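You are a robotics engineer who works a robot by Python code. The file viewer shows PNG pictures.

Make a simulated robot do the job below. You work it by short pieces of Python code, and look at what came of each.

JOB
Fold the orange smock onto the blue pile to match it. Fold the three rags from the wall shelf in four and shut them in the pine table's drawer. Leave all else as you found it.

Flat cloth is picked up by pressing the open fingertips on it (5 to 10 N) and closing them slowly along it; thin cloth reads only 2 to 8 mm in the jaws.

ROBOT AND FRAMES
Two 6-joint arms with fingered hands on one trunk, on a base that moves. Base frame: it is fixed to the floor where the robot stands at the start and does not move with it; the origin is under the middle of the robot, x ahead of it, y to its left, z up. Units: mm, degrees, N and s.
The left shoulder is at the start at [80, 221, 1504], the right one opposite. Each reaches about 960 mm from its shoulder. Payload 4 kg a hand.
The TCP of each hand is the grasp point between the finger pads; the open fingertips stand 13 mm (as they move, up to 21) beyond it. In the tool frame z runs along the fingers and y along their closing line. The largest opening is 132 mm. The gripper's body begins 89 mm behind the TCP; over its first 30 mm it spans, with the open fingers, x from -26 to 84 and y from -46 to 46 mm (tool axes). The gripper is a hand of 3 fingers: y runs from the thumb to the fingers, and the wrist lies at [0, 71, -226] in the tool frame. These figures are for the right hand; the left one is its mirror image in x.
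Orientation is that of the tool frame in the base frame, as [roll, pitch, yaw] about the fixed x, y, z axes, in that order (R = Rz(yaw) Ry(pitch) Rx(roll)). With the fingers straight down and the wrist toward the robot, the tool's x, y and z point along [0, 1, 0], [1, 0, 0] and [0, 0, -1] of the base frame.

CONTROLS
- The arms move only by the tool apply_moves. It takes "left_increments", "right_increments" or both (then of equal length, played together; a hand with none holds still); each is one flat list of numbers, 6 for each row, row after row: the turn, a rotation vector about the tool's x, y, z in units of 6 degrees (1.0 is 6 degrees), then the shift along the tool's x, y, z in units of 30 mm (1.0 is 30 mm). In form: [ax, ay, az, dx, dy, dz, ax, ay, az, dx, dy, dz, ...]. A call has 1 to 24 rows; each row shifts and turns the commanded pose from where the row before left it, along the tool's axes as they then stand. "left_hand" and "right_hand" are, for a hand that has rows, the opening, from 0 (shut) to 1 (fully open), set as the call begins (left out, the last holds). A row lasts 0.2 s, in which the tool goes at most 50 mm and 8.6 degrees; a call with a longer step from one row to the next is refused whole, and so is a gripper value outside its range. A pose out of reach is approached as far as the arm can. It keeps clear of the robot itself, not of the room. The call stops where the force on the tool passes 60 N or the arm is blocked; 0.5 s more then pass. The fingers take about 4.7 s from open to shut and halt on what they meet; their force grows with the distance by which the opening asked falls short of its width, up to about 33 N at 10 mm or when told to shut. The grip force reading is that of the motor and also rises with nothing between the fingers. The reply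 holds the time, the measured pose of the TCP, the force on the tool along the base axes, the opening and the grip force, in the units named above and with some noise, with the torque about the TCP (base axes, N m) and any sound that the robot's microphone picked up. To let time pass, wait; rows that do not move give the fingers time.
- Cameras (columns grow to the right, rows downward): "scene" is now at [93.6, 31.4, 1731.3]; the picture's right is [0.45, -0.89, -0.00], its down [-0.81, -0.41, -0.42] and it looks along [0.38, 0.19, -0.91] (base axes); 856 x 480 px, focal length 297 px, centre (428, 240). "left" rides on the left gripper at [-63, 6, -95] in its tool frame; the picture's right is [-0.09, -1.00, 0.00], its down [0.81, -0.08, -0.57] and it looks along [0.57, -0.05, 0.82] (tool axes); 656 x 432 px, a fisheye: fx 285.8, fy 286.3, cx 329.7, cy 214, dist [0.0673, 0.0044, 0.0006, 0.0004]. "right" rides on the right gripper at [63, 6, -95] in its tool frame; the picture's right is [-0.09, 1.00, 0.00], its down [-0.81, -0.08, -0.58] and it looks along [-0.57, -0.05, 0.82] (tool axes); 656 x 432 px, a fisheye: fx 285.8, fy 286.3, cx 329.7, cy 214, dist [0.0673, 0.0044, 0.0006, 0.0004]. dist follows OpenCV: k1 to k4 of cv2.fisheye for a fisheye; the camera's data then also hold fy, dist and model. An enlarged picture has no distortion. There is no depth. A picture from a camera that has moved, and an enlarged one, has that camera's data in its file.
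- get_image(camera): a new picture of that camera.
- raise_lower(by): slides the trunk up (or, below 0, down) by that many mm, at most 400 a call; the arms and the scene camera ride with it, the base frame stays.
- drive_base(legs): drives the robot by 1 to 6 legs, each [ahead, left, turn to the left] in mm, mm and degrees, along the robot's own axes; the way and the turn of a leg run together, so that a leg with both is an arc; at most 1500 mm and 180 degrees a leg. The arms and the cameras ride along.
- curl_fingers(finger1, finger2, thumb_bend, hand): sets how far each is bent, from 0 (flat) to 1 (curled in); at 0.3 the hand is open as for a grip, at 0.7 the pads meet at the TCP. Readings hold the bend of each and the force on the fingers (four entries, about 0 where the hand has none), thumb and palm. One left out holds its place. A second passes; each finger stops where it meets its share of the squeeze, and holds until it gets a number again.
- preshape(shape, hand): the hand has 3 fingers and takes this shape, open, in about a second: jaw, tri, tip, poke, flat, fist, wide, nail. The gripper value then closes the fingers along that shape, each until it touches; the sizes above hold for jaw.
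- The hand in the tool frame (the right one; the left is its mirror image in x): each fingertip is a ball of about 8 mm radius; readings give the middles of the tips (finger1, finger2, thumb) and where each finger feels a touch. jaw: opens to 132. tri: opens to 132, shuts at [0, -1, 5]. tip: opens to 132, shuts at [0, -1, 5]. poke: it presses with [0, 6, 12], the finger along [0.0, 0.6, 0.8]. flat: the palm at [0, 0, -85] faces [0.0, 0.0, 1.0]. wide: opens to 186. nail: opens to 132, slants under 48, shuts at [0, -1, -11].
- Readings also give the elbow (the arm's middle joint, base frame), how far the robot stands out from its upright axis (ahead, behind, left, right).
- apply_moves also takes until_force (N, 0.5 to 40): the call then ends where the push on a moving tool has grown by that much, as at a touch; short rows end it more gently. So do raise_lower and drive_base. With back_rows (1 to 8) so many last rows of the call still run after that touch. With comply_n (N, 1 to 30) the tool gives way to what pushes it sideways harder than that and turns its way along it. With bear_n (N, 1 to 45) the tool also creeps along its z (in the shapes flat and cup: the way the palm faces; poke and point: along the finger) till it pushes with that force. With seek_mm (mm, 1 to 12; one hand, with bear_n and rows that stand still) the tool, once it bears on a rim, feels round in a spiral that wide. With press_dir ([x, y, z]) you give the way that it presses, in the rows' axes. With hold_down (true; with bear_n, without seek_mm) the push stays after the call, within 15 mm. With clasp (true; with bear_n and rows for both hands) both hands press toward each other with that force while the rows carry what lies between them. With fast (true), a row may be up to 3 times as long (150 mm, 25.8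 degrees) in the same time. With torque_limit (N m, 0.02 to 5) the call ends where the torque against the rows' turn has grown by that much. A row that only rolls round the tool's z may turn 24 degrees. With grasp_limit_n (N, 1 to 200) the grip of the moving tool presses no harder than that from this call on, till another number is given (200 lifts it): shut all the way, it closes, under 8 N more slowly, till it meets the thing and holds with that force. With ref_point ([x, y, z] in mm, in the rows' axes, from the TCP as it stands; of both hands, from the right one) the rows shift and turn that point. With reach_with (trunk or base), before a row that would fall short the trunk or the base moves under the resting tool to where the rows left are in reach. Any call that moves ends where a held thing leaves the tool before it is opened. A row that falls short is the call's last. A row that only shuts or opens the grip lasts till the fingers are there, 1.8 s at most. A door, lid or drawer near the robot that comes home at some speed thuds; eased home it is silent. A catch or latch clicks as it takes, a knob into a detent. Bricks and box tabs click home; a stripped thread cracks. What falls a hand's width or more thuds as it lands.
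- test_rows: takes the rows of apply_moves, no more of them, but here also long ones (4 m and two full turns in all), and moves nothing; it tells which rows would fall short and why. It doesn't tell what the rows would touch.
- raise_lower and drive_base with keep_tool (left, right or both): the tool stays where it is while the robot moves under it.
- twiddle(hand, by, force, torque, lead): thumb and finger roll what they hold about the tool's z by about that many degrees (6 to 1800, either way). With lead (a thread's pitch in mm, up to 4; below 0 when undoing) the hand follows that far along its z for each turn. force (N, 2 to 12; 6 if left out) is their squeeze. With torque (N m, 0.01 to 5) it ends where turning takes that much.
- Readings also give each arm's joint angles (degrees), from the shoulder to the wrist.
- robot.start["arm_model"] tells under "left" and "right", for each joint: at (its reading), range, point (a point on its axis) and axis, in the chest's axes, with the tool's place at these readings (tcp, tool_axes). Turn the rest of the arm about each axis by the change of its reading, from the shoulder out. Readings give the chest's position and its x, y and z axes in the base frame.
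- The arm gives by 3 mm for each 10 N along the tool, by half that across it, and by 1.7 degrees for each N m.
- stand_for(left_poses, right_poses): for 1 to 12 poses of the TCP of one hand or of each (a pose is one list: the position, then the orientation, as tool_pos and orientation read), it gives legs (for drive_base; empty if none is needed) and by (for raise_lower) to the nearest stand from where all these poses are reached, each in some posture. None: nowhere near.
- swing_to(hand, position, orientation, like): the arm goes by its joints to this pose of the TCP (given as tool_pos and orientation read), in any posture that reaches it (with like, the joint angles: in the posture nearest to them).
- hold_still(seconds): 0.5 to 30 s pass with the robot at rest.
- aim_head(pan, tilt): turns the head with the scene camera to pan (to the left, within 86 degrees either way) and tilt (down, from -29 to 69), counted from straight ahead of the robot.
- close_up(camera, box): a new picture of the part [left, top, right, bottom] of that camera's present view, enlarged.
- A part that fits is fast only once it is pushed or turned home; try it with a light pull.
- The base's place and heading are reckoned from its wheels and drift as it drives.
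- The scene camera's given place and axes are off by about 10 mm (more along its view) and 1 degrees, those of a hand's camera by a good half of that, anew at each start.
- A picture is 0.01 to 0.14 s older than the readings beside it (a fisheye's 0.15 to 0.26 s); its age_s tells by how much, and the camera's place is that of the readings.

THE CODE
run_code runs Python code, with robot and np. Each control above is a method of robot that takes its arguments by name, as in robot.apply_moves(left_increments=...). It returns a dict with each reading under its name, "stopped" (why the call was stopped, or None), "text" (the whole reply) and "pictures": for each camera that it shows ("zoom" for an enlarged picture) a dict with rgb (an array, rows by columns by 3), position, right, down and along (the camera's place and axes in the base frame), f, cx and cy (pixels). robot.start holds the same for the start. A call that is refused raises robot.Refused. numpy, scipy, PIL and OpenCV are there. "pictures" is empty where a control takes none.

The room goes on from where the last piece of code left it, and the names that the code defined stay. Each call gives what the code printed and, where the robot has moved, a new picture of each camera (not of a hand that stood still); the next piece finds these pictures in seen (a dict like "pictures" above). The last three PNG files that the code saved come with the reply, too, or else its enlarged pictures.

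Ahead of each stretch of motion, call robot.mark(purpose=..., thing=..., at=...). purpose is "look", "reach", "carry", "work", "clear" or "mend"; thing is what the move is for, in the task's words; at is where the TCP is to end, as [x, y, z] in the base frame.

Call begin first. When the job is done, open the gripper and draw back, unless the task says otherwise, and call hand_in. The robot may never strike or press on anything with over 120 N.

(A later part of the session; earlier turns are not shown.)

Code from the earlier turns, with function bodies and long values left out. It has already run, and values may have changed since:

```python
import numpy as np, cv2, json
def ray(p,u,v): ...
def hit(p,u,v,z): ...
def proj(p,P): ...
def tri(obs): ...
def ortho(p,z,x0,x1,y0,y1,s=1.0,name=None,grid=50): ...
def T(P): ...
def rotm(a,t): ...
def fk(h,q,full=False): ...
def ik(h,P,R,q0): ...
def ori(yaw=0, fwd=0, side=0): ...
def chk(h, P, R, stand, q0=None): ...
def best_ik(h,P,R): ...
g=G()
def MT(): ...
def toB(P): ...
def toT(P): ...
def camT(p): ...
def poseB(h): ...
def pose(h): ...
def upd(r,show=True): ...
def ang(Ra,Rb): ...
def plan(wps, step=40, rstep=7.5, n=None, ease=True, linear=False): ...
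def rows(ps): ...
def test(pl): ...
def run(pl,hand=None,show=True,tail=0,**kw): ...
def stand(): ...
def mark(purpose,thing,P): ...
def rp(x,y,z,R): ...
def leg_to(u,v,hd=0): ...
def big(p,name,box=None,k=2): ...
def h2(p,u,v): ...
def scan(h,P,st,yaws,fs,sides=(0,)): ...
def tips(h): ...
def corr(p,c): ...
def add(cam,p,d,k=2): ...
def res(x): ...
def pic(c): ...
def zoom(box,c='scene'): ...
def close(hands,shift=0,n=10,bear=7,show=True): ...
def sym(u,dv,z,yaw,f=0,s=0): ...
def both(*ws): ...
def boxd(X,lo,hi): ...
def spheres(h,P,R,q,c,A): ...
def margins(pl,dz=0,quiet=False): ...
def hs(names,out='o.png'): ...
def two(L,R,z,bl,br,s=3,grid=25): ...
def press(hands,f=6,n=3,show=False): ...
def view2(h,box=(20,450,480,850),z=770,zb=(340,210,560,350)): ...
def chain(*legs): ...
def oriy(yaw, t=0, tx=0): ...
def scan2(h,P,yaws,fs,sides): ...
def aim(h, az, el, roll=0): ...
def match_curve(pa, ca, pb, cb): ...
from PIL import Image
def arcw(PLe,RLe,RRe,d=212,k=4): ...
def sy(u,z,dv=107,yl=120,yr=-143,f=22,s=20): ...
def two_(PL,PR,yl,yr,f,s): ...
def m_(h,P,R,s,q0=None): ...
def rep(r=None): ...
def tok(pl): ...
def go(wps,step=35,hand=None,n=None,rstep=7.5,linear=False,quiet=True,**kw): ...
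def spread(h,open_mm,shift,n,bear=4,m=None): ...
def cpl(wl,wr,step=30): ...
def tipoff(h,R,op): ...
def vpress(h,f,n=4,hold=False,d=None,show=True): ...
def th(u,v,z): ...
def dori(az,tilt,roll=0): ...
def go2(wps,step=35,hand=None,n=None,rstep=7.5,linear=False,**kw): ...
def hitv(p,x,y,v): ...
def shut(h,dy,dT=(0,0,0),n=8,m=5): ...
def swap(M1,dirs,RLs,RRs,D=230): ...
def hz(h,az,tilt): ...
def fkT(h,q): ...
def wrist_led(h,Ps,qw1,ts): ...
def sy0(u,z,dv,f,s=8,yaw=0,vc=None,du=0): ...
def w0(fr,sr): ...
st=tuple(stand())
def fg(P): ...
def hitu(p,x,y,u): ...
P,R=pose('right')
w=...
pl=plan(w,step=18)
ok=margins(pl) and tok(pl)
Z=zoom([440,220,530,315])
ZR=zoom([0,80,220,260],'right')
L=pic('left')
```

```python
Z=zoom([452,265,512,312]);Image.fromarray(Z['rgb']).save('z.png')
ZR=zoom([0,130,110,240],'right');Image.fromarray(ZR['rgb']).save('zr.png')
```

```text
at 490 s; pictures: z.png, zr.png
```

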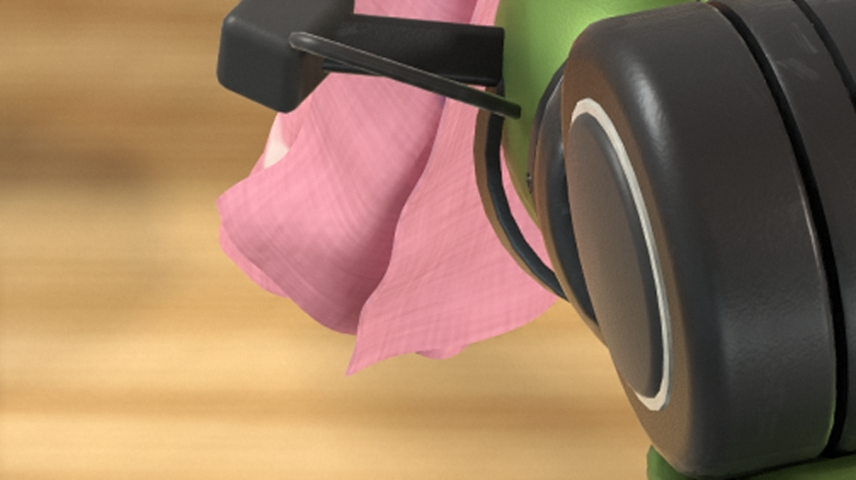

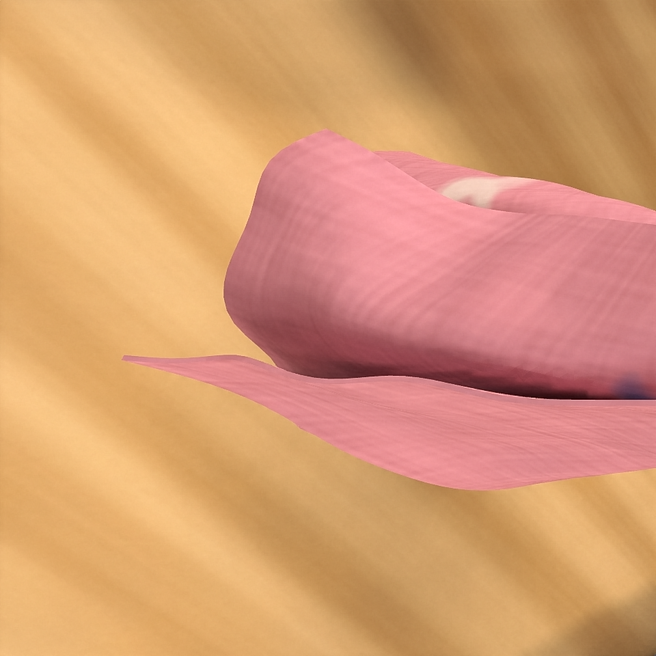

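```python
C=tri([(Z,347,375),(ZR,122,358)]);print(C,np.linalg.norm(C[0]-pose('right')[0]))
print('up edge');match_curve(Z,[(356,335),(362,305),(388,265),(400,215),(430,160)],ZR,[(122,356),(180,357),(235,355),(290,372),(335,379),(400,376),(480,390),(560,400),(655,402)])
print('low edge');match_curve(Z,[(385,361),(420,352),(470,343),(520,326),(556,300)],ZR,[(122,360),(200,380),(270,410),(340,447),(410,478),(470,490),(540,485)])
print('roll');match_curve(Z,[(352,334),(320,322),(285,297),(225,250)],ZR,[(285,372),(250,340),(225,300),(238,250),(262,175),(290,145),(328,130)])
```

```text
(array([134.87868052, 485.70004146, 917.1131268 ]), [1.3938368681251476, 1.3938368681251405]) 260.41694131059165
up edge
   [148. 480. 916.] 0.0
   [143. 483. 944.] 0.0
   [149. 476. 958.] 0.0
   [151. 476. 982.] 0.1
   [ 156.  470. 1002.] 0.1
low edge
   [144. 471. 907.] 0.0
   [148. 460. 906.] 0.1
   [153. 444. 901.] 0.1
   [161. 428. 898.] 0.1
   [173. 415. 892.] 0.1
roll
   [156. 479. 902.] 0.0
   [156. 490. 910.] 0.1
   [163. 499. 911.] 0.1
   [182. 515. 906.] 0.0
at 490 s; pictures: none, as the robot has not moved
```

```python
Q1=C[0];Tp=np.array([144,474,925.])
for az in (-30,-40,-50):
    for t in (45,55,65,75):
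        R=hz('left',az,t);print(az,t,m_('left',Tp,R,st,[-30,0,90,60,-40,40]),m_('left',Tp-50*R[:,2],R,st,[-30,0,90,60,-40,40]))
```

```text
-30 45 (59, array([-33.,   6.,  85.,  49., -56.,  60.])) (50, array([-33.,  -0.,  97.,  45., -60.,  66.]))
-30 55 (63, array([-33.,   2.,  84.,  57., -47.,  45.])) (51, array([-33.,  -5.,  96.,  53., -50.,  51.]))
-30 65 (66, array([-33.,   0.,  80.,  72., -40.,  25.])) (55, array([-33.,  -7.,  92.,  67., -41.,  31.]))
-30 75 (66, array([-33.,   0.,  74.,  92., -37.,  -2.])) (58, array([-33.,  -8.,  84.,  89., -37.,   3.]))
-40 45 (49, array([-29.,   8.,  82.,  54., -66.,  49.])) (44, array([-28.,   2.,  95.,  52., -71.,  55.]))
-40 55 (56, array([-28.,   5.,  81.,  62., -59.,  35.])) (52, array([-27.,  -2.,  94.,  60., -63.,  41.]))
-40 65 (61, array([-28.,   3.,  77.,  74., -54.,  18.])) (58, array([-26.,  -5.,  89.,  71., -57.,  23.]))
-40 75 (63, array([-27.,   3.,  71.,  88., -52.,  -2.])) (61, array([-25.,  -5.,  82.,  85., -54.,   1.]))
-50 45 (39, array([-26.,  11.,  78.,  56., -76.,  41.])) (33, array([-24.,   6.,  91.,  56., -82.,  46.]))
-50 55 (44, array([-25.,   8.,  76.,  64., -71.,  28.])) (39, array([-22.,   2.,  89.,  63., -76.,  32.]))
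-50 65 (48, array([-23.,   7.,  73.,  74., -67.,  13.])) (43, array([-20.,  -1.,  85.,  72., -72.,  17.]))
-50 75 (49, array([-23.,   7.,  66.,  85., -66.,  -4.])) (45, array([-19.,  -1.,  77.,  83., -70.,  -1.]))
at 490 s; pictures: none, as the robot has not moved
```

```python
Ra=hz('left',-35,68);Pa=Tp-9.5*Ra[:,1]-5*Ra[:,2];ap=np.array([np.cos(np.radians(-68)),np.sin(np.radians(-68)),0])
mark('reach','pink rag',Pa)
w={'left':[((95,660,930),ori(50,50,-30)),(Pa-45*ap,Ra)]}
pl=plan(w,step=35);ok=margins(pl) and tok(pl);print(ok,Pa)
if ok:
    run(pl,hand=22/132)
    ZL=zoom([200,20,480,300],'left');Image.fromarray(ZL['rgb']).save('zl.png')
    Z=zoom([440,265,512,322]);Image.fromarray(Z['rgb']).save('z.png')
    ZR=zoom([0,100,140,240],'right');Image.fromarray(ZR['rgb']).save('zr.png')
```

```text
left margins [20, 22, 26, 32, 39, 42, 44, 47, 51, 56, 59, 61] end q [-27, -5, 84, 77, -50, 15] shelf 290 table 142 dq 7
arm-arm 100
True [134.75350111 468.87710963 926.87303297]
t 492.6 stopped: None | base [74.1, 502.6, 9.9] chest z 1488.7 {}
  left [118.3 510.4 926.9] z [ 0.76 -0.53 -0.37] y [ 0.58  0.82 -0.  ] F [-1.5  0.   0. ] w 22.4 gf 0.0 ff [0.1, 0.1, 0.1, 0.0, 0.0, 0.1] q [-27, -5, 0, 84, 77, -50, 14]
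  right [ 169.5  470.1 1174.9] z [ 0.96 -0.   -0.27] y [0.27 0.   0.96] F [ 1.2 -1.7 -4.4] w 4.6 gf 14.8 ff [0.0, 0.0, 0.1, 0.0, 0.0, 0.0] q [-15, -5, 0, 136, -9, -97, 12]
at 493 s; pictures: scene, left, zl.png, z.png, zr.png
```

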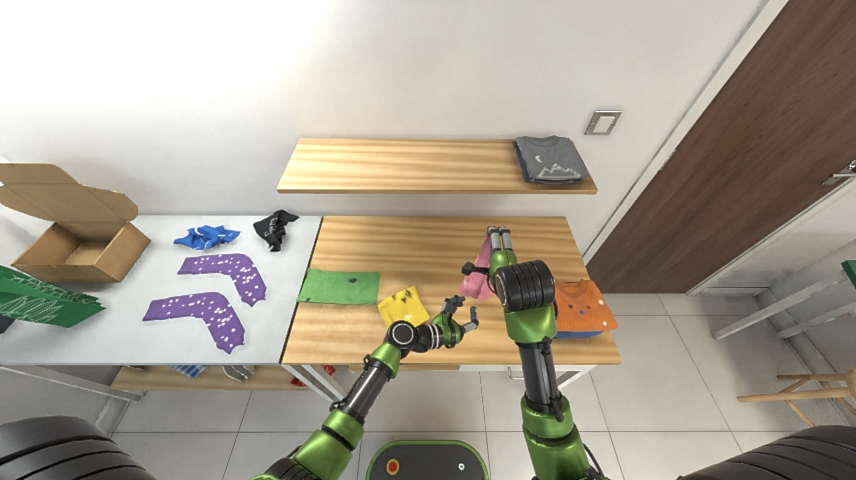

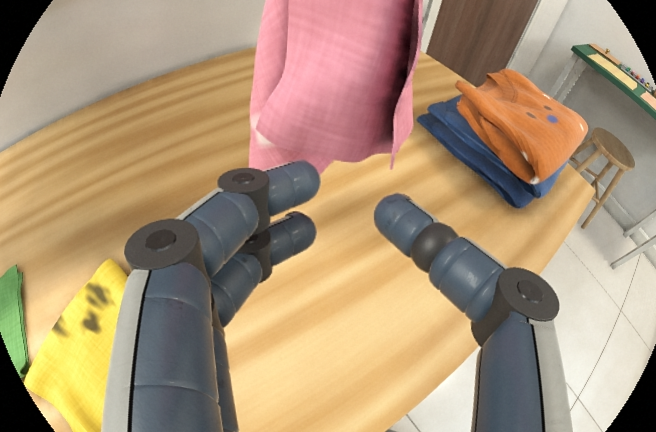

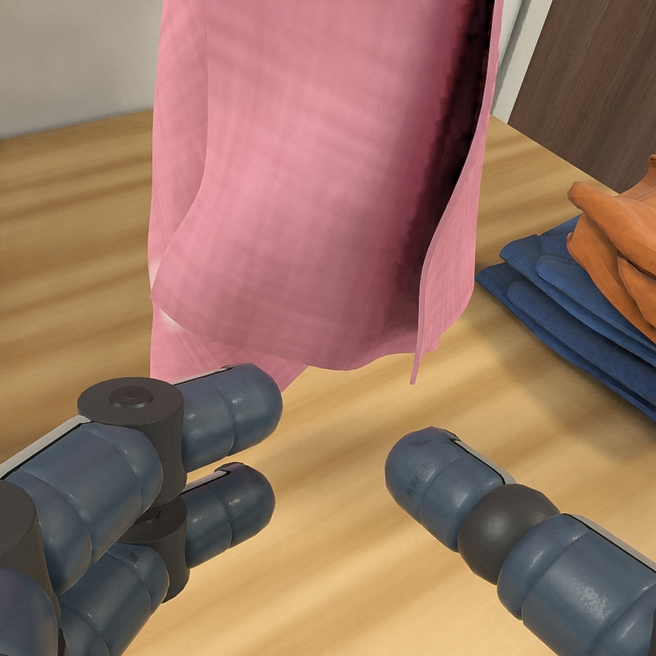

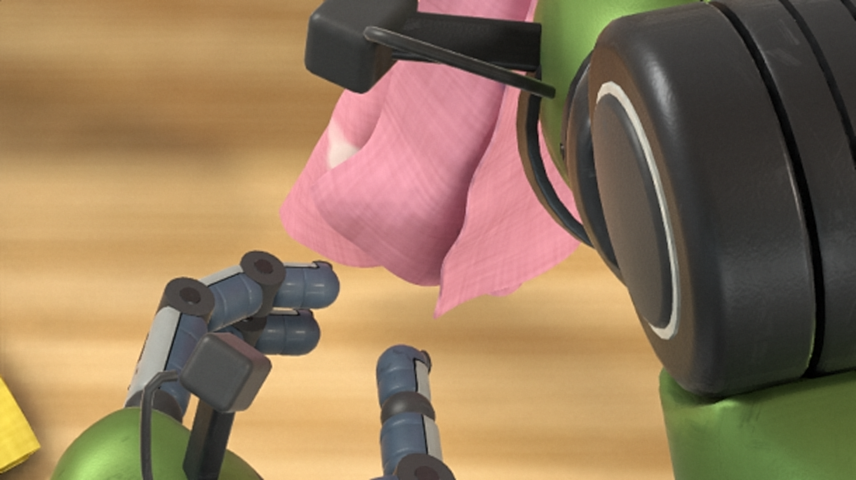

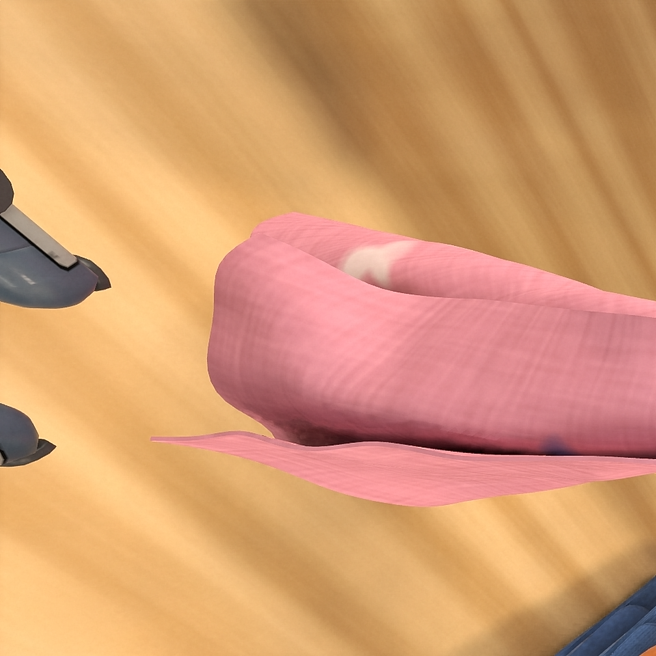

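```python
import inspect
print(pose('left'),pose('right'))
print(Pa,ap)
```

```text
(array([118.26691632, 510.40211095, 926.9       ]), array([[-3.03833693e-01,  5.75008306e-01,  7.59638424e-01],
       [ 2.13539590e-01,  8.18147571e-01, -5.33887063e-01],
       [-9.28485827e-01, -8.32667268e-17, -3.71367836e-01]])) (array([ 169.52570687,  470.08838634, 1174.9       ]), array([[ 3.49437926e-03,  2.70604665e-01,  9.62684218e-01],
       [ 9.99992372e-01,  7.34620927e-04, -3.83629895e-03],
       [-1.74532837e-03,  9.62690280e-01, -2.70600034e-01]]))
[134.75350111 468.87710963 926.87303297] [ 0.37460659 -0.92718385  0.        ]
at 493 s; pictures: none, as the robot has not moved
```

```python
S=pic('scene');L=pic('left');R=pic('right')
Image.fromarray(S['rgb']).save('s.png');Image.fromarray(L['rgb']).save('l.png');Image.fromarray(R['rgb']).save('r.png')
for nm,p in(('S',S),('L',L),('R',R)):
    print(nm,proj(p,np.array([[135,486,917.],[144,474,925]])).round())
print(tips('left'))
```

```text
S [[473. 302.]
 [477. 298.]]
L [[365. 185.]
 [376. 152.]]
R [[ 11. 191.]
 [ 29. 198.]]
[[135.48066899 520.42713519 936.38923643]
 [129.56466398 524.82946082 913.38140268]
 [110.25339018 492.44427983 925.28454329]]
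at 493 s; pictures: s.png, l.png, r.png
```

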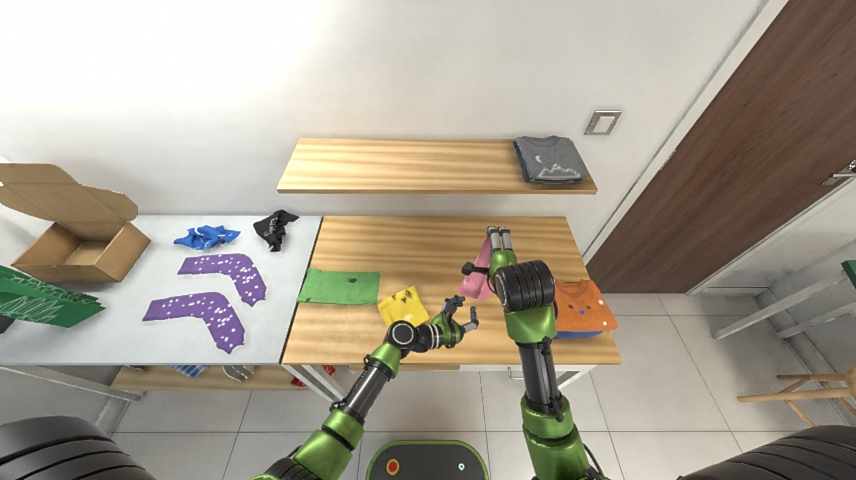

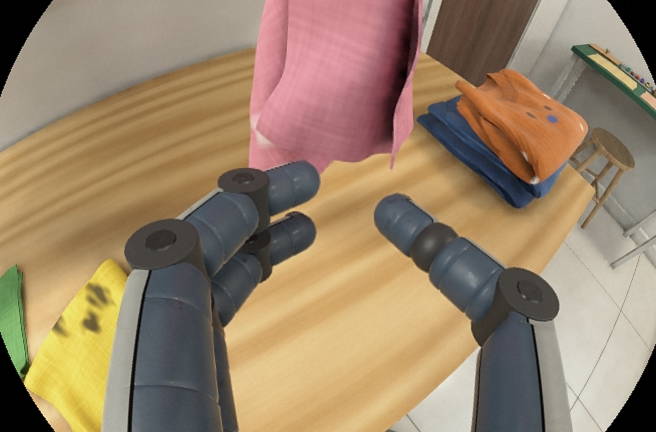

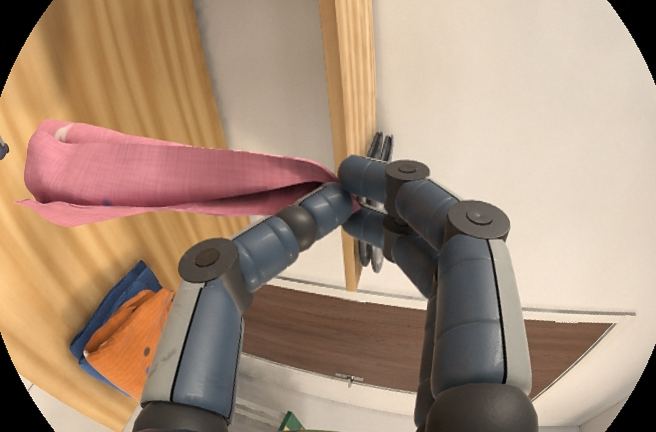

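```python
Z=zoom([440,255,520,315]);ZL=zoom([310,100,460,212],'left');ZR=zoom([0,150,130,248],'right')
Image.fromarray(Z['rgb']).save('z.png');Image.fromarray(ZL['rgb']).save('zl.png');Image.fromarray(ZR['rgb']).save('zr.png')
for nm,p in(('S',Z),('L',ZL),('R',ZR)):
    print(nm,p['rgb'].shape,proj(p,np.array([[135,486,917.],[144,474,925]])).round())
```

```text
S (480, 856, 3) [[375. 374.]
 [408. 342.]]
L (656, 656, 3) [[222. 465.]
 [269. 330.]]
R (656, 656, 3) [[ 99. 306.]
 [217. 331.]]
at 493 s; pictures: z.png, zl.png, zr.png
```

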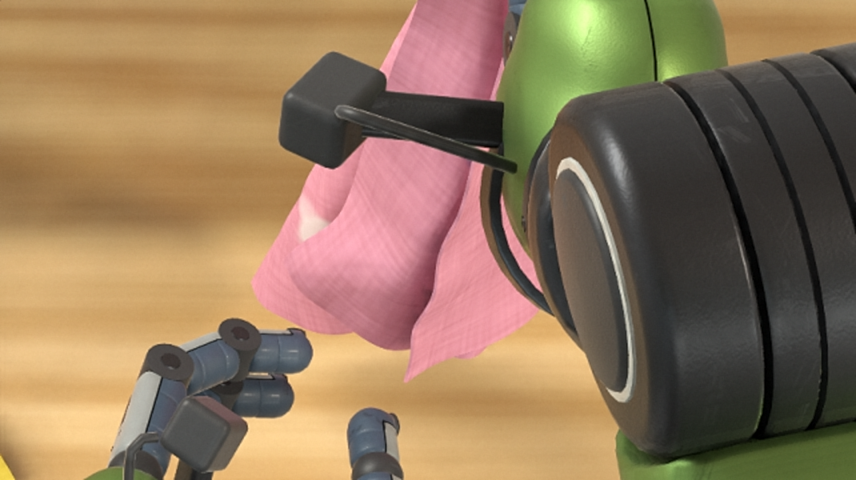

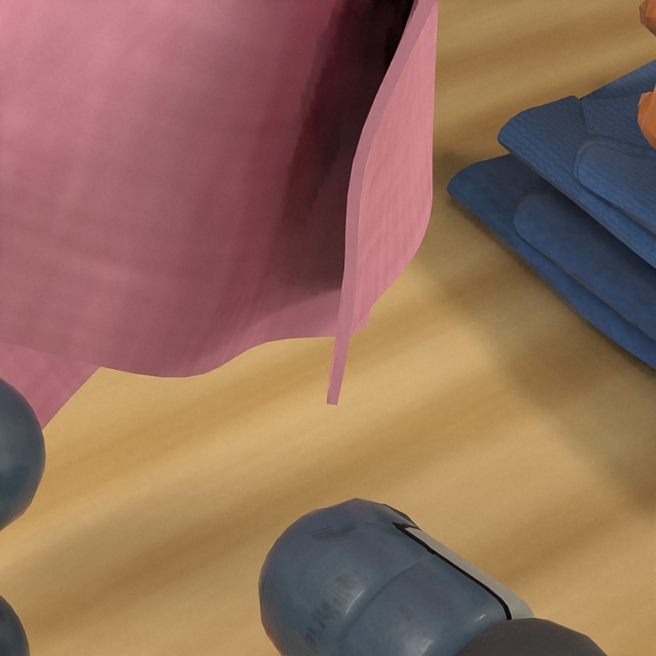

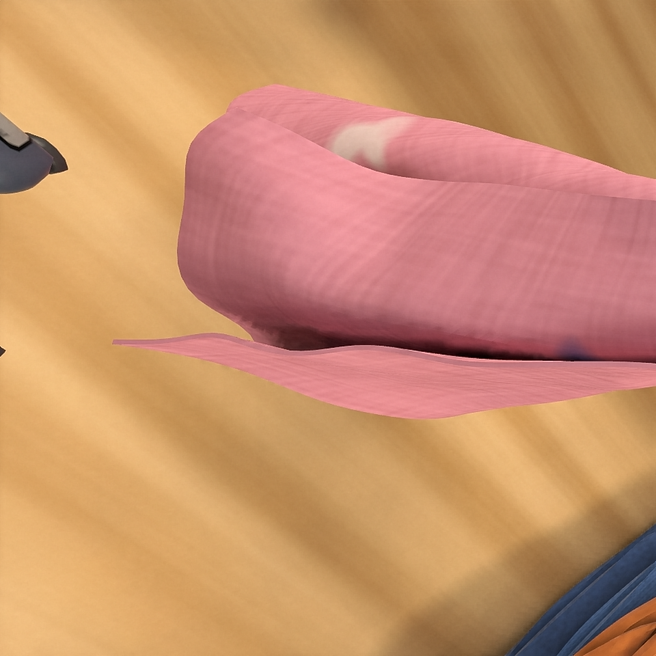

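```python
print(tri([(Z,406,382),(ZL,332,404),(ZR,113,342)]))
print(tri([(ZL,332,404),(ZR,113,342)]))
print(tri([(Z,406,382),(ZR,113,342)]))
print(tri([(Z,406,382),(ZL,332,404)]))
# tips in pictures
for nm,p in(('S',Z),('L',ZL),('R',ZR)):
    print(nm,proj(p,tips('left')).round())
```

```text
(array([128.74352175, 477.98036377, 927.23371537]), [2.288619419199227, 1.1403827603889112, 2.088145853264339])
(array([128.41806523, 480.21389561, 930.81602706]), [0.6846497574261309, 0.6846497574260502])
(array([131.91353092, 476.1927178 , 916.27984055]), [1.4477777823991547, 1.447777782399116])
(array([128.72690534, 476.60613988, 926.46646826]), [1.4379568998180827, 1.437956899817897])
S [[286. 348.]
 [269. 391.]
 [366. 426.]]
L [[-44. 471.]
 [-47. 666.]
 [335. 606.]]
R [[ -31.  162.]
 [-157.  150.]
 [-104.  340.]]
at 493 s; pictures: none, as the robot has not moved
```

```python
print('up');match_curve(ZL,[(345,300),(355,170),(385,80),(420,0)],ZR,[(113,342),(220,338),(290,352),(370,349),(480,360),(656,368)])
print('up S');match_curve(ZL,[(345,300),(355,170),(385,80),(420,0)],Z,[(406,382),(412,335),(432,290),(445,250),(462,200)])
print('low');match_curve(Z,[(430,370),(455,356),(480,350),(540,315)],ZL,[(332,404),(350,335),(368,318),(425,245),(433,190)])
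print('low R');match_curve(Z,[(430,370),(455,356),(480,350),(540,315)],ZR,[(113,342),(220,365),(330,400),(420,418),(520,405)])
print('inner');match_curve(Z,[(350,333),(380,346),(408,350)],ZL,[(100,367),(180,377),(250,345),(335,335)])
print(pose('left')[1],tipoff('left',pose('left')[1],22),tipoff('left',pose('left')[1],0))
```

```text
up
   [129. 482. 945.] 0.0
   [134. 481. 956.] 0.0
   [132. 482. 966.] 0.0
   [129. 485. 975.] 0.0
up S
   [134. 476. 939.] 0.1
   [139. 474. 950.] 0.0
   [139. 473. 959.] 0.0
   [138. 473. 967.] 0.0
low
   [139. 465. 913.] 0.0
   [147. 454. 908.] 0.0
   [156. 442. 895.] 0.0
   [166. 419. 905.] 0.0
low R
   [142. 463. 905.] 0.0
   [148. 454. 907.] 0.0
   [154. 442. 899.] 0.1
   [176. 414. 885.] 0.0
inner
   [146. 495. 927.] 0.0
   [140. 485. 929.] 0.0
   [139. 475. 928.] 0.0
[[-3.03833693e-01  5.75008306e-01  7.59638424e-01]
 [ 2.13539590e-01  8.18147571e-01 -5.33887063e-01]
 [-9.28485827e-01 -8.32667268e-17 -3.71367836e-01]] [[ 11.36484978  15.8469174  -12.9986691 ]
 [ 18.6568584   10.72196724   9.28499074]
 [ -8.17410828 -18.08942588  -1.48547134]] [[  5.03975841   6.84729412 -12.9986691 ]
 [ 12.33176703   1.72234396   9.28499074]
 [ -1.84901691  -9.0898026   -1.48547134]]
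at 493 s; pictures: none, as the robot has not moved
```

```python
print('inner');match_curve(ZL,[(0,345),(100,367),(180,377),(250,345),(335,335)],ZR,[(228,110),(195,135),(182,200),(178,260),(200,300),(250,335),(280,350)])
print('inner S');match_curve(Z,[(292,270),(320,305),(350,333),(380,346),(408,350)],ZR,[(228,110),(195,135),(182,200),(178,260),(200,300),(250,335),(280,350)])
print(ZL['position'],ZR['position'],Z['position'])
```

```text
inner
   [157. 503. 925.] 0.0
   [151. 493. 922.] 0.1
   [149. 482. 917.] 0.0
   [150. 470. 915.] 0.0
   [150. 460. 915.] 3.4
inner S
   [161. 518. 947.] 0.1
   [160. 505. 924.] 0.0
   [156. 493. 909.] 0.0
   [152. 481. 907.] 0.1
   [153. 470. 900.] 0.1
[  76.90010328  551.36011457 1017.58912254] [  76.40185663  536.28660314 1209.15033044] [-263.93213233  616.40948783 1717.68987978]
at 493 s; pictures: none, as the robot has not moved
```

```python
nn=np.array([0.79,0.61,0]);ss=np.array([0.61,-0.79,0]);C1=np.array([129,478,926.])
fo=tipoff('left',Ra,22)[:2].mean(0)
W1=C1+nn*13-ss*8+[0,0,5]-fo;W2=C1+nn*7.5+ss*14+[0,0,6]-fo
print(W1,W2)
mark('reach','pink rag',W2)
r=go({'left':[(W1,Ra),(W2,Ra)]},step=14)
ZL=zoom([270,110,450,260],'left');ZR=zoom([0,130,150,260],'right');Z=zoom([440,255,520,315])
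Image.fromarray(Z['rgb']).save('z.png');Image.fromarray(ZL['rgb']).save('zl.png');Image.fromarray(ZR['rgb']).save('zr.png')
```

```text
[119.40773674 478.93558919 932.87303297] [128.48273674 458.20058919 933.87303297]
t 495.2 stopped: None | base [74.1, 502.6, 9.9] chest z 1488.7 {}
  left [128.4 458.1 934.1] z [ 0.76 -0.53 -0.37] y [ 0.58  0.82 -0.  ] F [-2.1  0.2  0.8] w 22.4 gf 0.0 ff [0.0, 0.0, 0.0, 0.0, 0.0, 0.0] q [-33, 0, 0, 80, 76, -44, 18]
  right [ 169.8  469.8 1174.7] z [ 0.96 -0.   -0.27] y [0.27 0.   0.96] F [ 1.3 -1.8 -4.7] w 4.6 gf 14.5 ff [0.1, 0.0, 0.1, 0.0, 0.0, 0.1] q [-15, -5, 0, 136, -9, -97, 12]
at 495 s; pictures: scene, left, z.png, zl.png, zr.png
```

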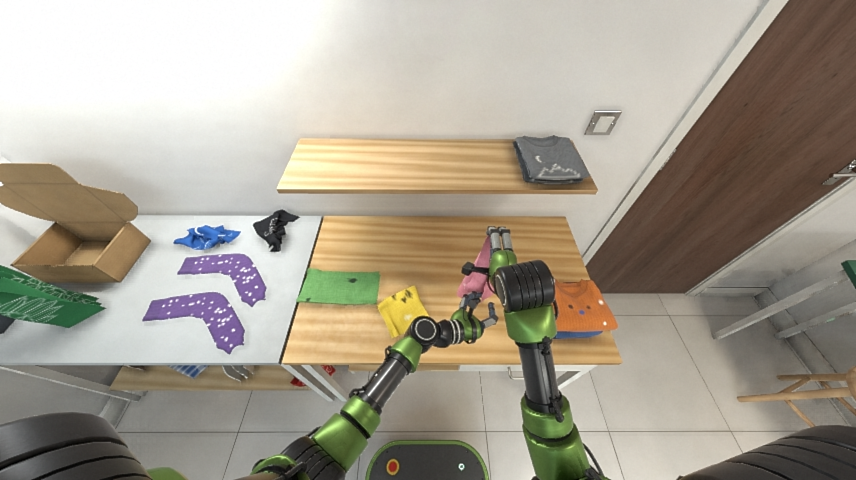

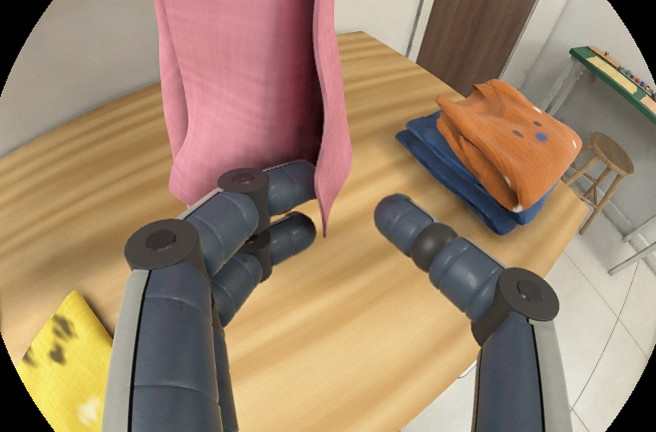

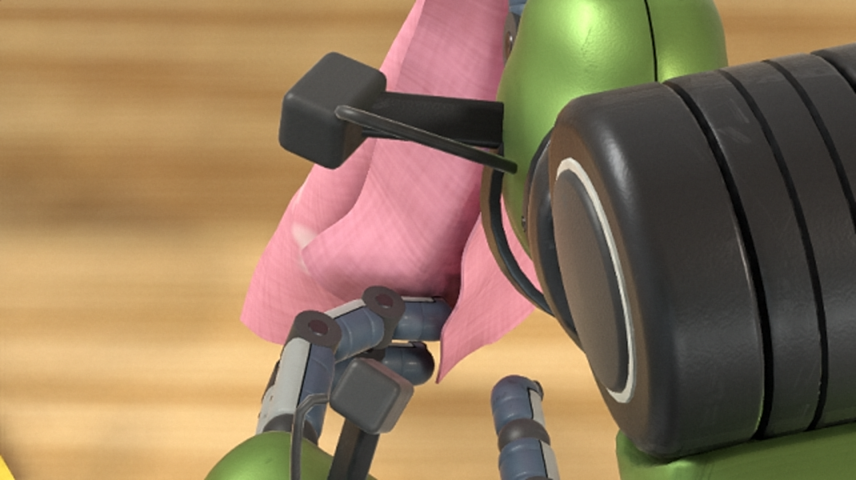

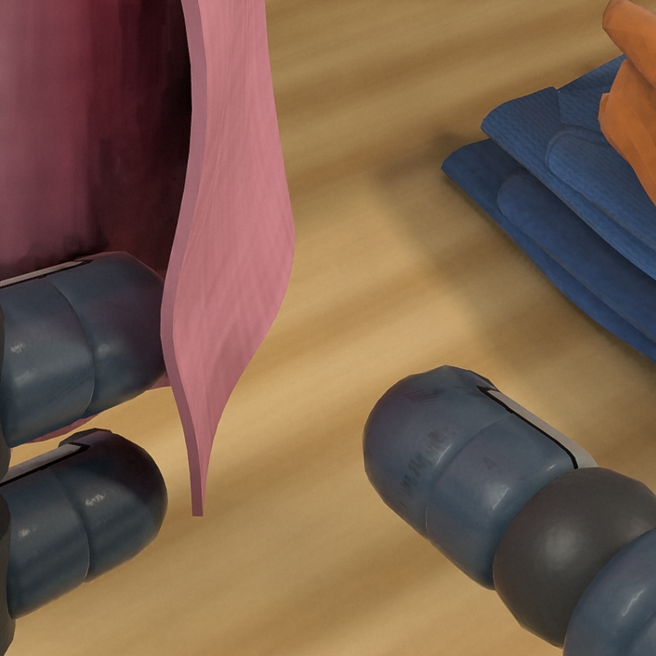

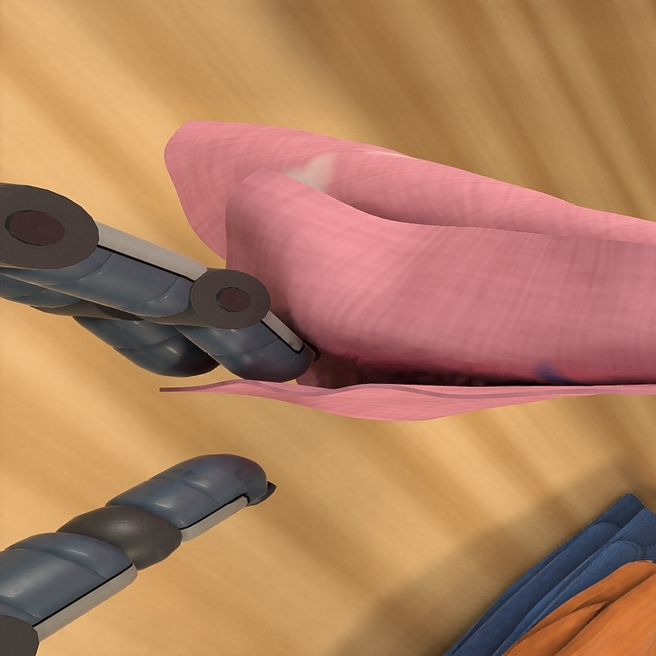

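```python
c,e=tri([(Z,439,383),(ZL,197,516),(ZR,161,390)]);print(c,e)
print(tri([(ZL,197,516),(ZR,161,390)]),tri([(ZL,197,516),(Z,439,383)]))
print('up');match_curve(ZL,[(185,420),(168,330),(195,180),(195,20)],Z,[(439,383),(441,335),(455,300),(462,250),(478,205)])
print('low');match_curve(Z,[(460,362),(497,340),(532,312)],ZL,[(197,516),(215,430),(270,335),(295,250)])
t=tips('left');print(t)
for P in list(t)+[t[:2].mean(0)]:print('s',round((P-c)@ss,1),'n',round((P-c)@nn,1),'z',round(P[2]-c[2],1))
for nm,p in(('S',Z),('L',ZL),('R',ZR)):
    print(nm,proj(p,tips('left')).round())
```

```text
[131.69273987 464.14886756 919.09979867] [1.5888109706185072, 1.5609349031337085, 2.0212488798623043]
(array([129.22406552, 467.55149296, 928.8604146 ]), [1.0788785491175654, 1.078878549117733]) (array([135.08858265, 461.26064993, 912.22678218]), [1.0592358637989987, 1.0592358637988153])
up
   [135. 465. 939.] 0.1
   [142. 463. 945.] 0.0
   [138. 464. 970.] 0.0
   [137. 465. 985.] 0.0
low
   [147. 451. 903.] 0.0
   [165. 433. 887.] 0.0
   [172. 420. 897.] 0.0
[[145.65711332 468.09464069 943.58923643]
 [139.74110831 472.49696632 920.58140268]
 [120.42983451 440.11178533 932.48454329]]
s 5.4 n 13.4 z 24.5
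s -1.7 n 11.5 z 1.5
s 12.1 n -23.6 z 13.4
s 1.9 n 12.4 z 13.0
S [[430. 314.]
 [411. 358.]
 [511. 392.]]
L [[108. 338.]
 [105. 504.]
 [431. 452.]]
R [[270. 364.]
 [184. 357.]
 [219. 488.]]
at 495 s; pictures: none, as the robot has not moved
```

```python
P,_=pose('left');W=P+ss*13-nn*4+[0,0,-4]
mark('reach','pink rag',W)
r=go({'left':[(W,Ra)]},step=8)
ZL=zoom([270,110,450,260],'left');ZR=zoom([0,130,150,260],'right');Z=zoom([440,255,520,315])
Image.fromarray(Z['rgb']).save('z.png');Image.fromarray(ZL['rgb']).save('zl.png');Image.fromarray(ZR['rgb']).save('zr.png')
```

```text
t 496.2 stopped: None | base [74.2, 502.6, 9.9] chest z 1488.7 {}
  left [133.3 446.3 930.1] z [ 0.76 -0.52 -0.38] y [0.57 0.82 0.  ] F [-1.6  0.6  0.7] w 22.4 gf 0.0 ff [0.0, 0.1, 0.1, 0.1, 0.0, 0.1] q [-35, 2, 0, 78, 76, -42, 18]
  right [ 170.   469.7 1174.7] z [ 0.96 -0.01 -0.27] y [0.27 0.   0.96] F [ 1.5 -2.1 -4.7] w 4.6 gf 15.0 ff [0.0, 0.0, 0.1, 0.0, 0.1, 0.0] q [-15, -5, 0, 136, -9, -97, 12]
at 497 s; pictures: scene, left, z.png, zl.png, zr.png
```

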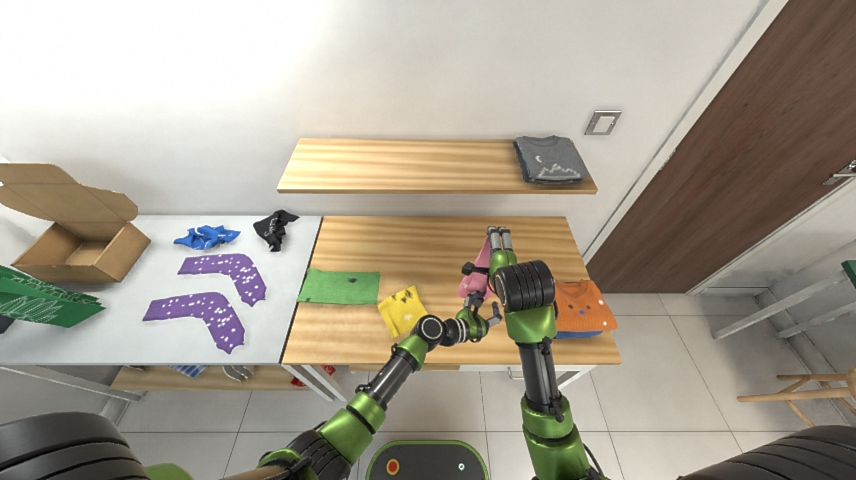

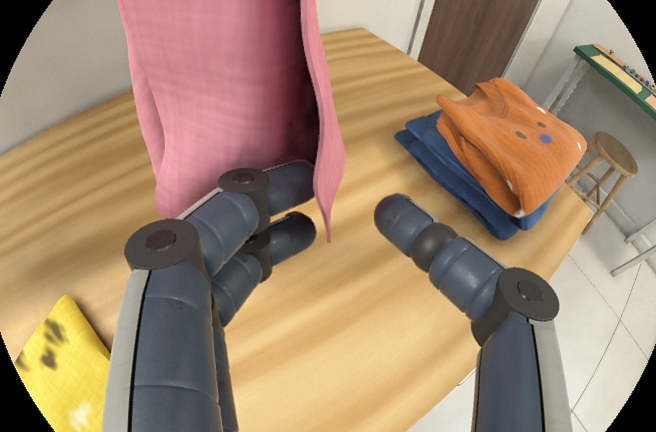

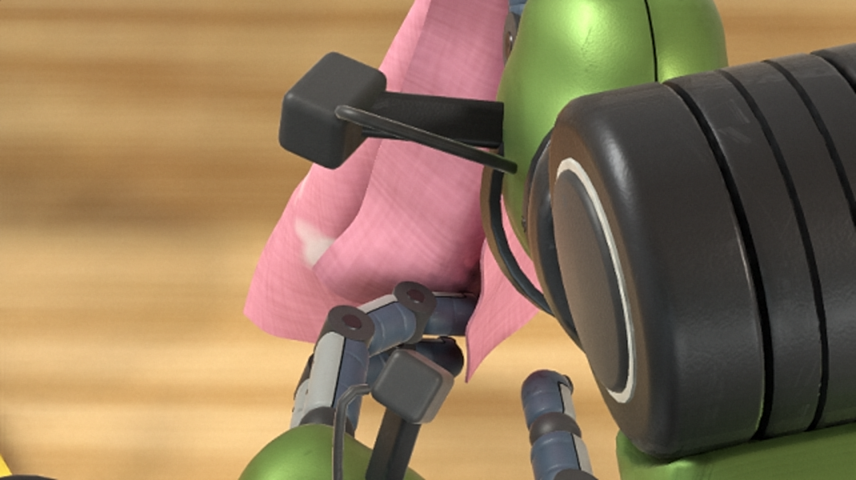

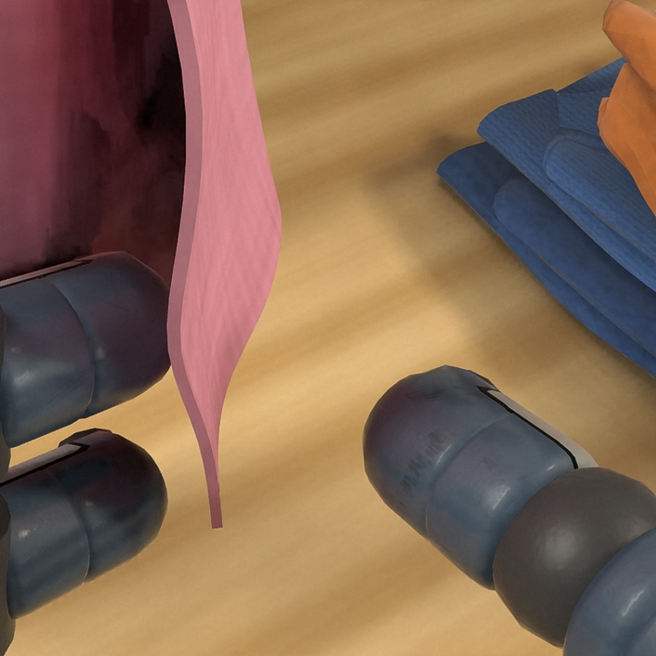

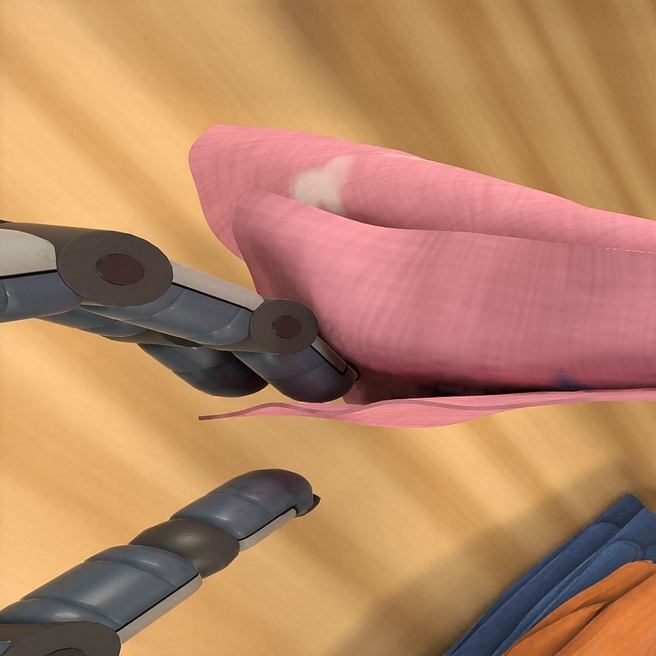

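```python
c,e=tri([(Z,467,383),(ZL,216,527),(ZR,199,418)]);print(c,e)
print(tri([(ZL,216,527),(ZR,199,418)]),tri([(ZL,216,527),(Z,467,383)]))
print('up');match_curve(ZL,[(203,430),(175,345),(190,180),(185,20)],Z,[(467,383),(468,335),(480,295),(481,260),(490,230)])
print('up R');match_curve(ZL,[(203,430),(175,345),(190,180),(185,20)],ZR,[(199,418),(235,415),(275,406),(330,413),(390,402),(470,404),(560,397)])
t=tips('left');print(t)
for P in list(t)+[t[:2].mean(0)]:print('s',round((P-c)@ss,1),'n',round((P-c)@nn,1),'z',round(P[2]-c[2],1))
for nm,p in(('S',Z),('L',ZL),('R',ZR)):
    print(nm,proj(p,tips('left')).round())
print(np.linalg.norm(c-pose('right')[0]))
```

```text
[132.3759466  453.08390977 917.9246027 ] [1.2241922293515384, 2.099431217729197, 2.1492755733279005]
(array([129.40906139, 457.02078891, 929.87316297]), [1.6114927527817682, 1.6114927527818959]) (array([133.81812947, 451.23565858, 915.23077314]), [1.3174542039715127, 1.3174542039714963])
up
   [132. 456. 946.] 0.0
   [141. 454. 947.] 0.0
   [138. 455. 971.] 0.0
   [137. 457. 985.] 0.0
up R
   [154. 440. 904.] 0.0
   [144. 452. 942.] 0.0
   [174. 431. 931.] 0.0
   [184. 426. 948.] 0.0
[[150.52374034 456.41584581 939.52318532]
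 [144.36660246 460.96586649 916.60753642]
 [125.43168085 428.31900606 928.39995975]]
s 8.4 n 16.4 z 21.6
s 1.1 n 14.3 z -1.3
s 15.3 n -20.6 z 10.5
s 4.8 n 15.3 z 10.1
S [[459. 308.]
 [440. 352.]
 [540. 385.]]
L [[106. 336.]
 [103. 503.]
 [430. 450.]]
R [[317. 386.]
 [235. 379.]
 [270. 501.]]
260.0450810288079
at 497 s; pictures: none, as the robot has not moved
```

```python
print(tri([(Z,463,378),(ZL,216,536),(ZR,196,430)]))
P,_=pose('left');W=P+ss*4+nn*2+[0,0,-8]
r=go({'left':[(W,Ra)]},step=6)
ZL=zoom([270,110,450,260],'left');ZR=zoom([0,130,150,260],'right');Z=zoom([440,255,520,315])
Image.fromarray(Z['rgb']).save('z.png');Image.fromarray(ZL['rgb']).save('zl.png');Image.fromarray(ZR['rgb']).save('zr.png')
```

```text
(array([127.49899783, 456.1985937 , 930.27536444]), [0.3880618291661797, 0.5080919322991977, 0.13370057606558425])
t 497.9 stopped: None | base [74.2, 502.6, 9.9] chest z 1488.7 {}
  left [137.6 444.4 922. ] z [ 0.76 -0.54 -0.37] y [ 0.58  0.82 -0.  ] F [-2.  -0.2  0.6] w 22.4 gf 0.1 ff [0.1, 0.0, 0.1, 0.0, 0.1, 0.0] q [-34, 3, 0, 74, 79, -42, 14]
  right [ 169.8  469.8 1174.8] z [ 0.96 -0.   -0.27] y [0.27 0.   0.96] F [ 1.3 -1.9 -4.6] w 4.6 gf 14.9 ff [0.0, 0.0, 0.0, 0.1, 0.1, 0.0] q [-15, -5, 0, 136, -9, -97, 12]
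at 498 s; pictures: scene, left, z.png, zl.png, zr.png
```

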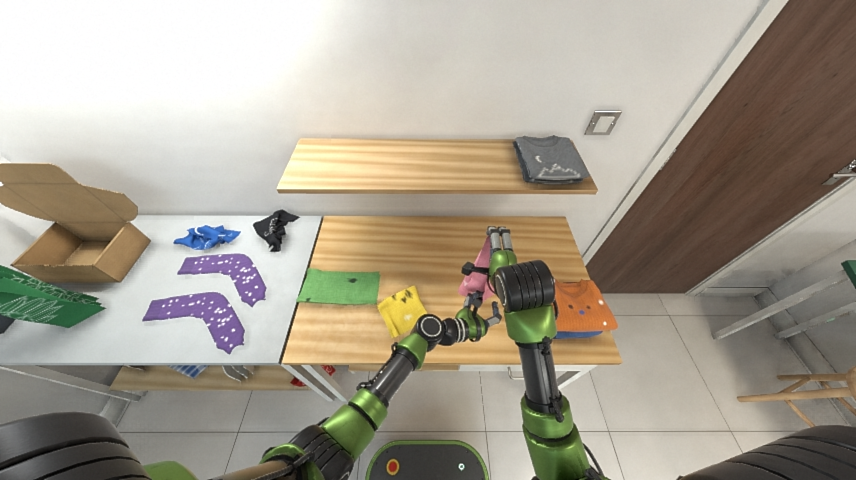

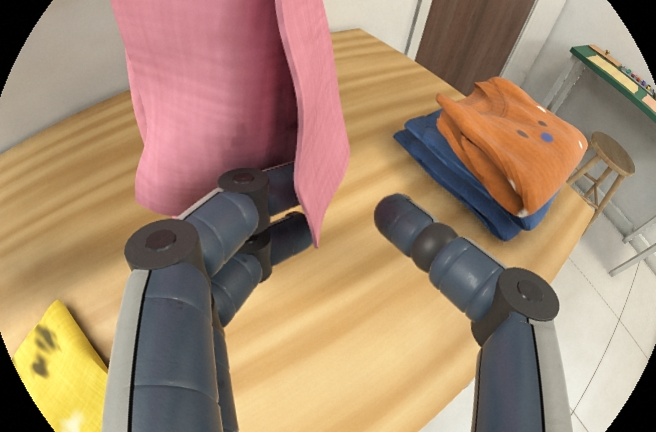

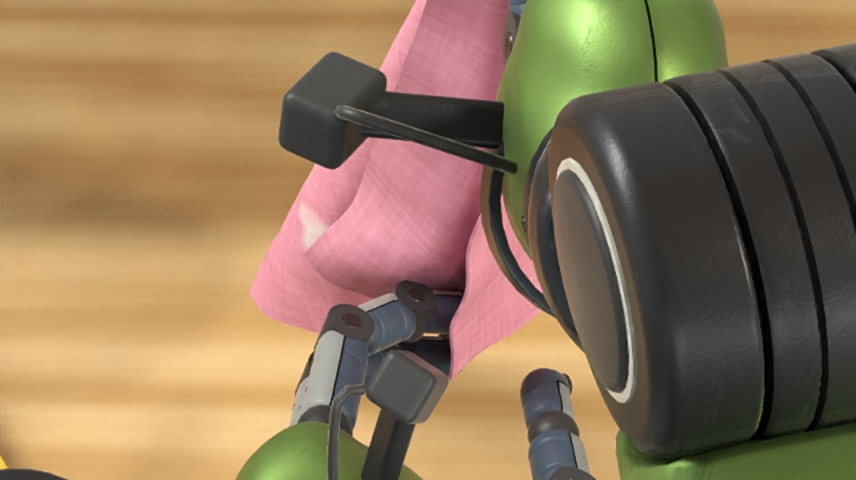

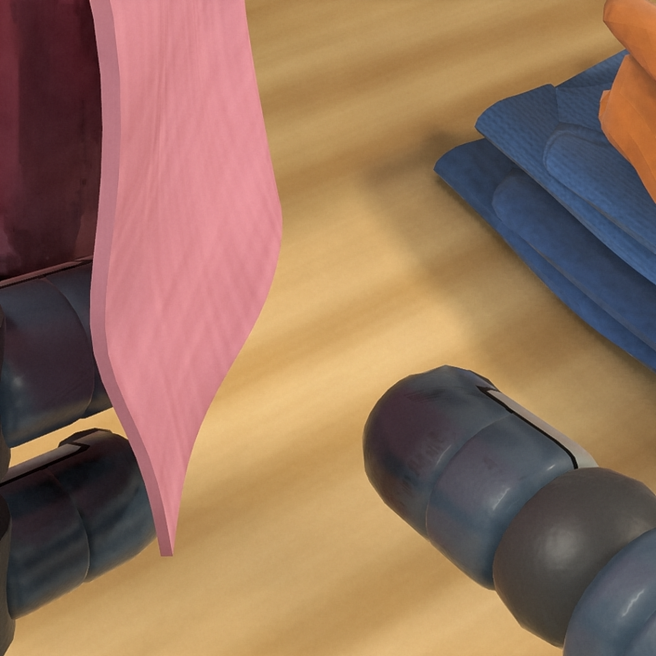

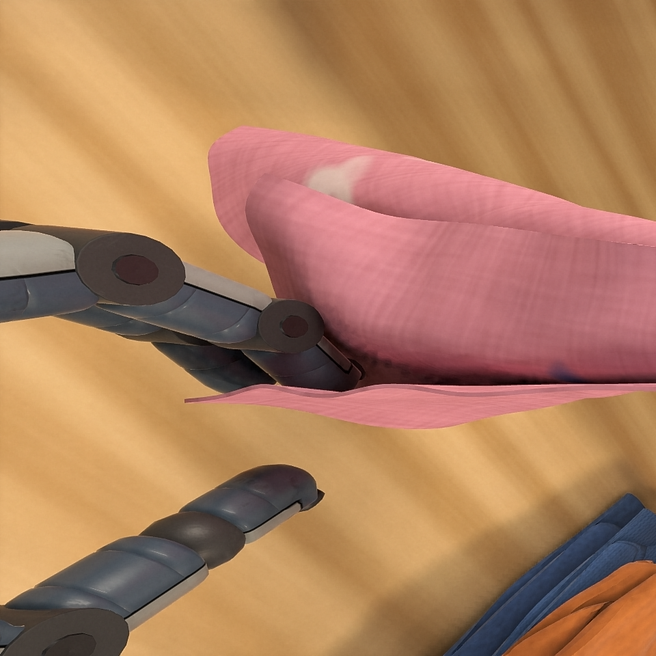

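```python
c,e=tri([(Z,447,373),(ZL,167,564),(ZR,182,413)]);print(c,e)
print(tri([(Z,451,378),(ZL,167,555),(ZR,185,401)]))
t=tips('left');print(t)
for P in list(t)+[t[:2].mean(0)]:print('s',round((P-c)@ss,1),'n',round((P-c)@nn,1),'z',round(P[2]-c[2],1))
print('low');match_curve(Z,[(470,357),(500,337),(535,310)],ZL,[(167,564),(190,455),(255,335),(283,240)])
print('up');match_curve(ZL,[(135,460),(98,340),(105,180),(100,20)],Z,[(447,373),(446,325),(462,290),(464,245),(476,205)])
```

```text
[128.24642681 462.45623614 932.19831768] [0.3186252805080685, 0.7582212462238245, 0.44307003847802756]
(array([133.56155225, 459.35981068, 918.64396388]), [1.295927295489173, 1.3736304229393306, 1.7289085090701029])
[[154.79883066 454.41321752 931.46872126]
 [148.90372652 458.77433257 908.44767822]
 [129.48786464 426.48046362 920.42851024]]
s 22.6 n 16.1 z -0.7
s 15.5 n 14.1 z -23.8
s 29.2 n -21.0 z -11.8
s 19.0 n 15.1 z -12.2
low
   [148. 448. 905.] 0.0
   [160. 434. 898.] 0.0
   [169. 420. 904.] 0.0
up
   [134. 463. 942.] 0.1
   [143. 462. 948.] 0.0
   [144. 460. 964.] 0.0
   [140. 462. 980.] 0.0
at 498 s; pictures: none, as the robot has not moved
```

```python
r=shut('left',3,dT=np.array([0,0,3.])-ss*2)
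ZL=zoom([270,110,450,260],'left');ZR=zoom([0,130,150,260],'right');Z=zoom([440,255,520,315])
Image.fromarray(Z['rgb']).save('z.png');Image.fromarray(ZL['rgb']).save('zl.png');Image.fromarray(ZR['rgb']).save('zr.png')
```

```text
t 500.0 stopped: None | base [74.1, 502.6, 9.9] chest z 1488.7 {}
  left [137.2 448.2 924.7] z [ 0.76 -0.54 -0.37] y [ 0.58  0.82 -0.  ] F [-1.7 28.   8.4] w 0.0 gf 32.8 ff [0.0, 0.0, 0.0, 0.1, 0.1, 0.1] q [-34, 3, 0, 76, 78, -43, 15]
  right [ 169.6  469.7 1174.8] z [ 0.96 -0.   -0.27] y [0.27 0.   0.96] F [ 1.7 -2.  -4.7] w 4.6 gf 14.4 ff [0.0, 0.0, 0.0, 0.1, 0.0, 0.0] q [-15, -5, 0, 136, -9, -97, 12]
at 500 s; pictures: scene, left, z.png, zl.png, zr.png
```

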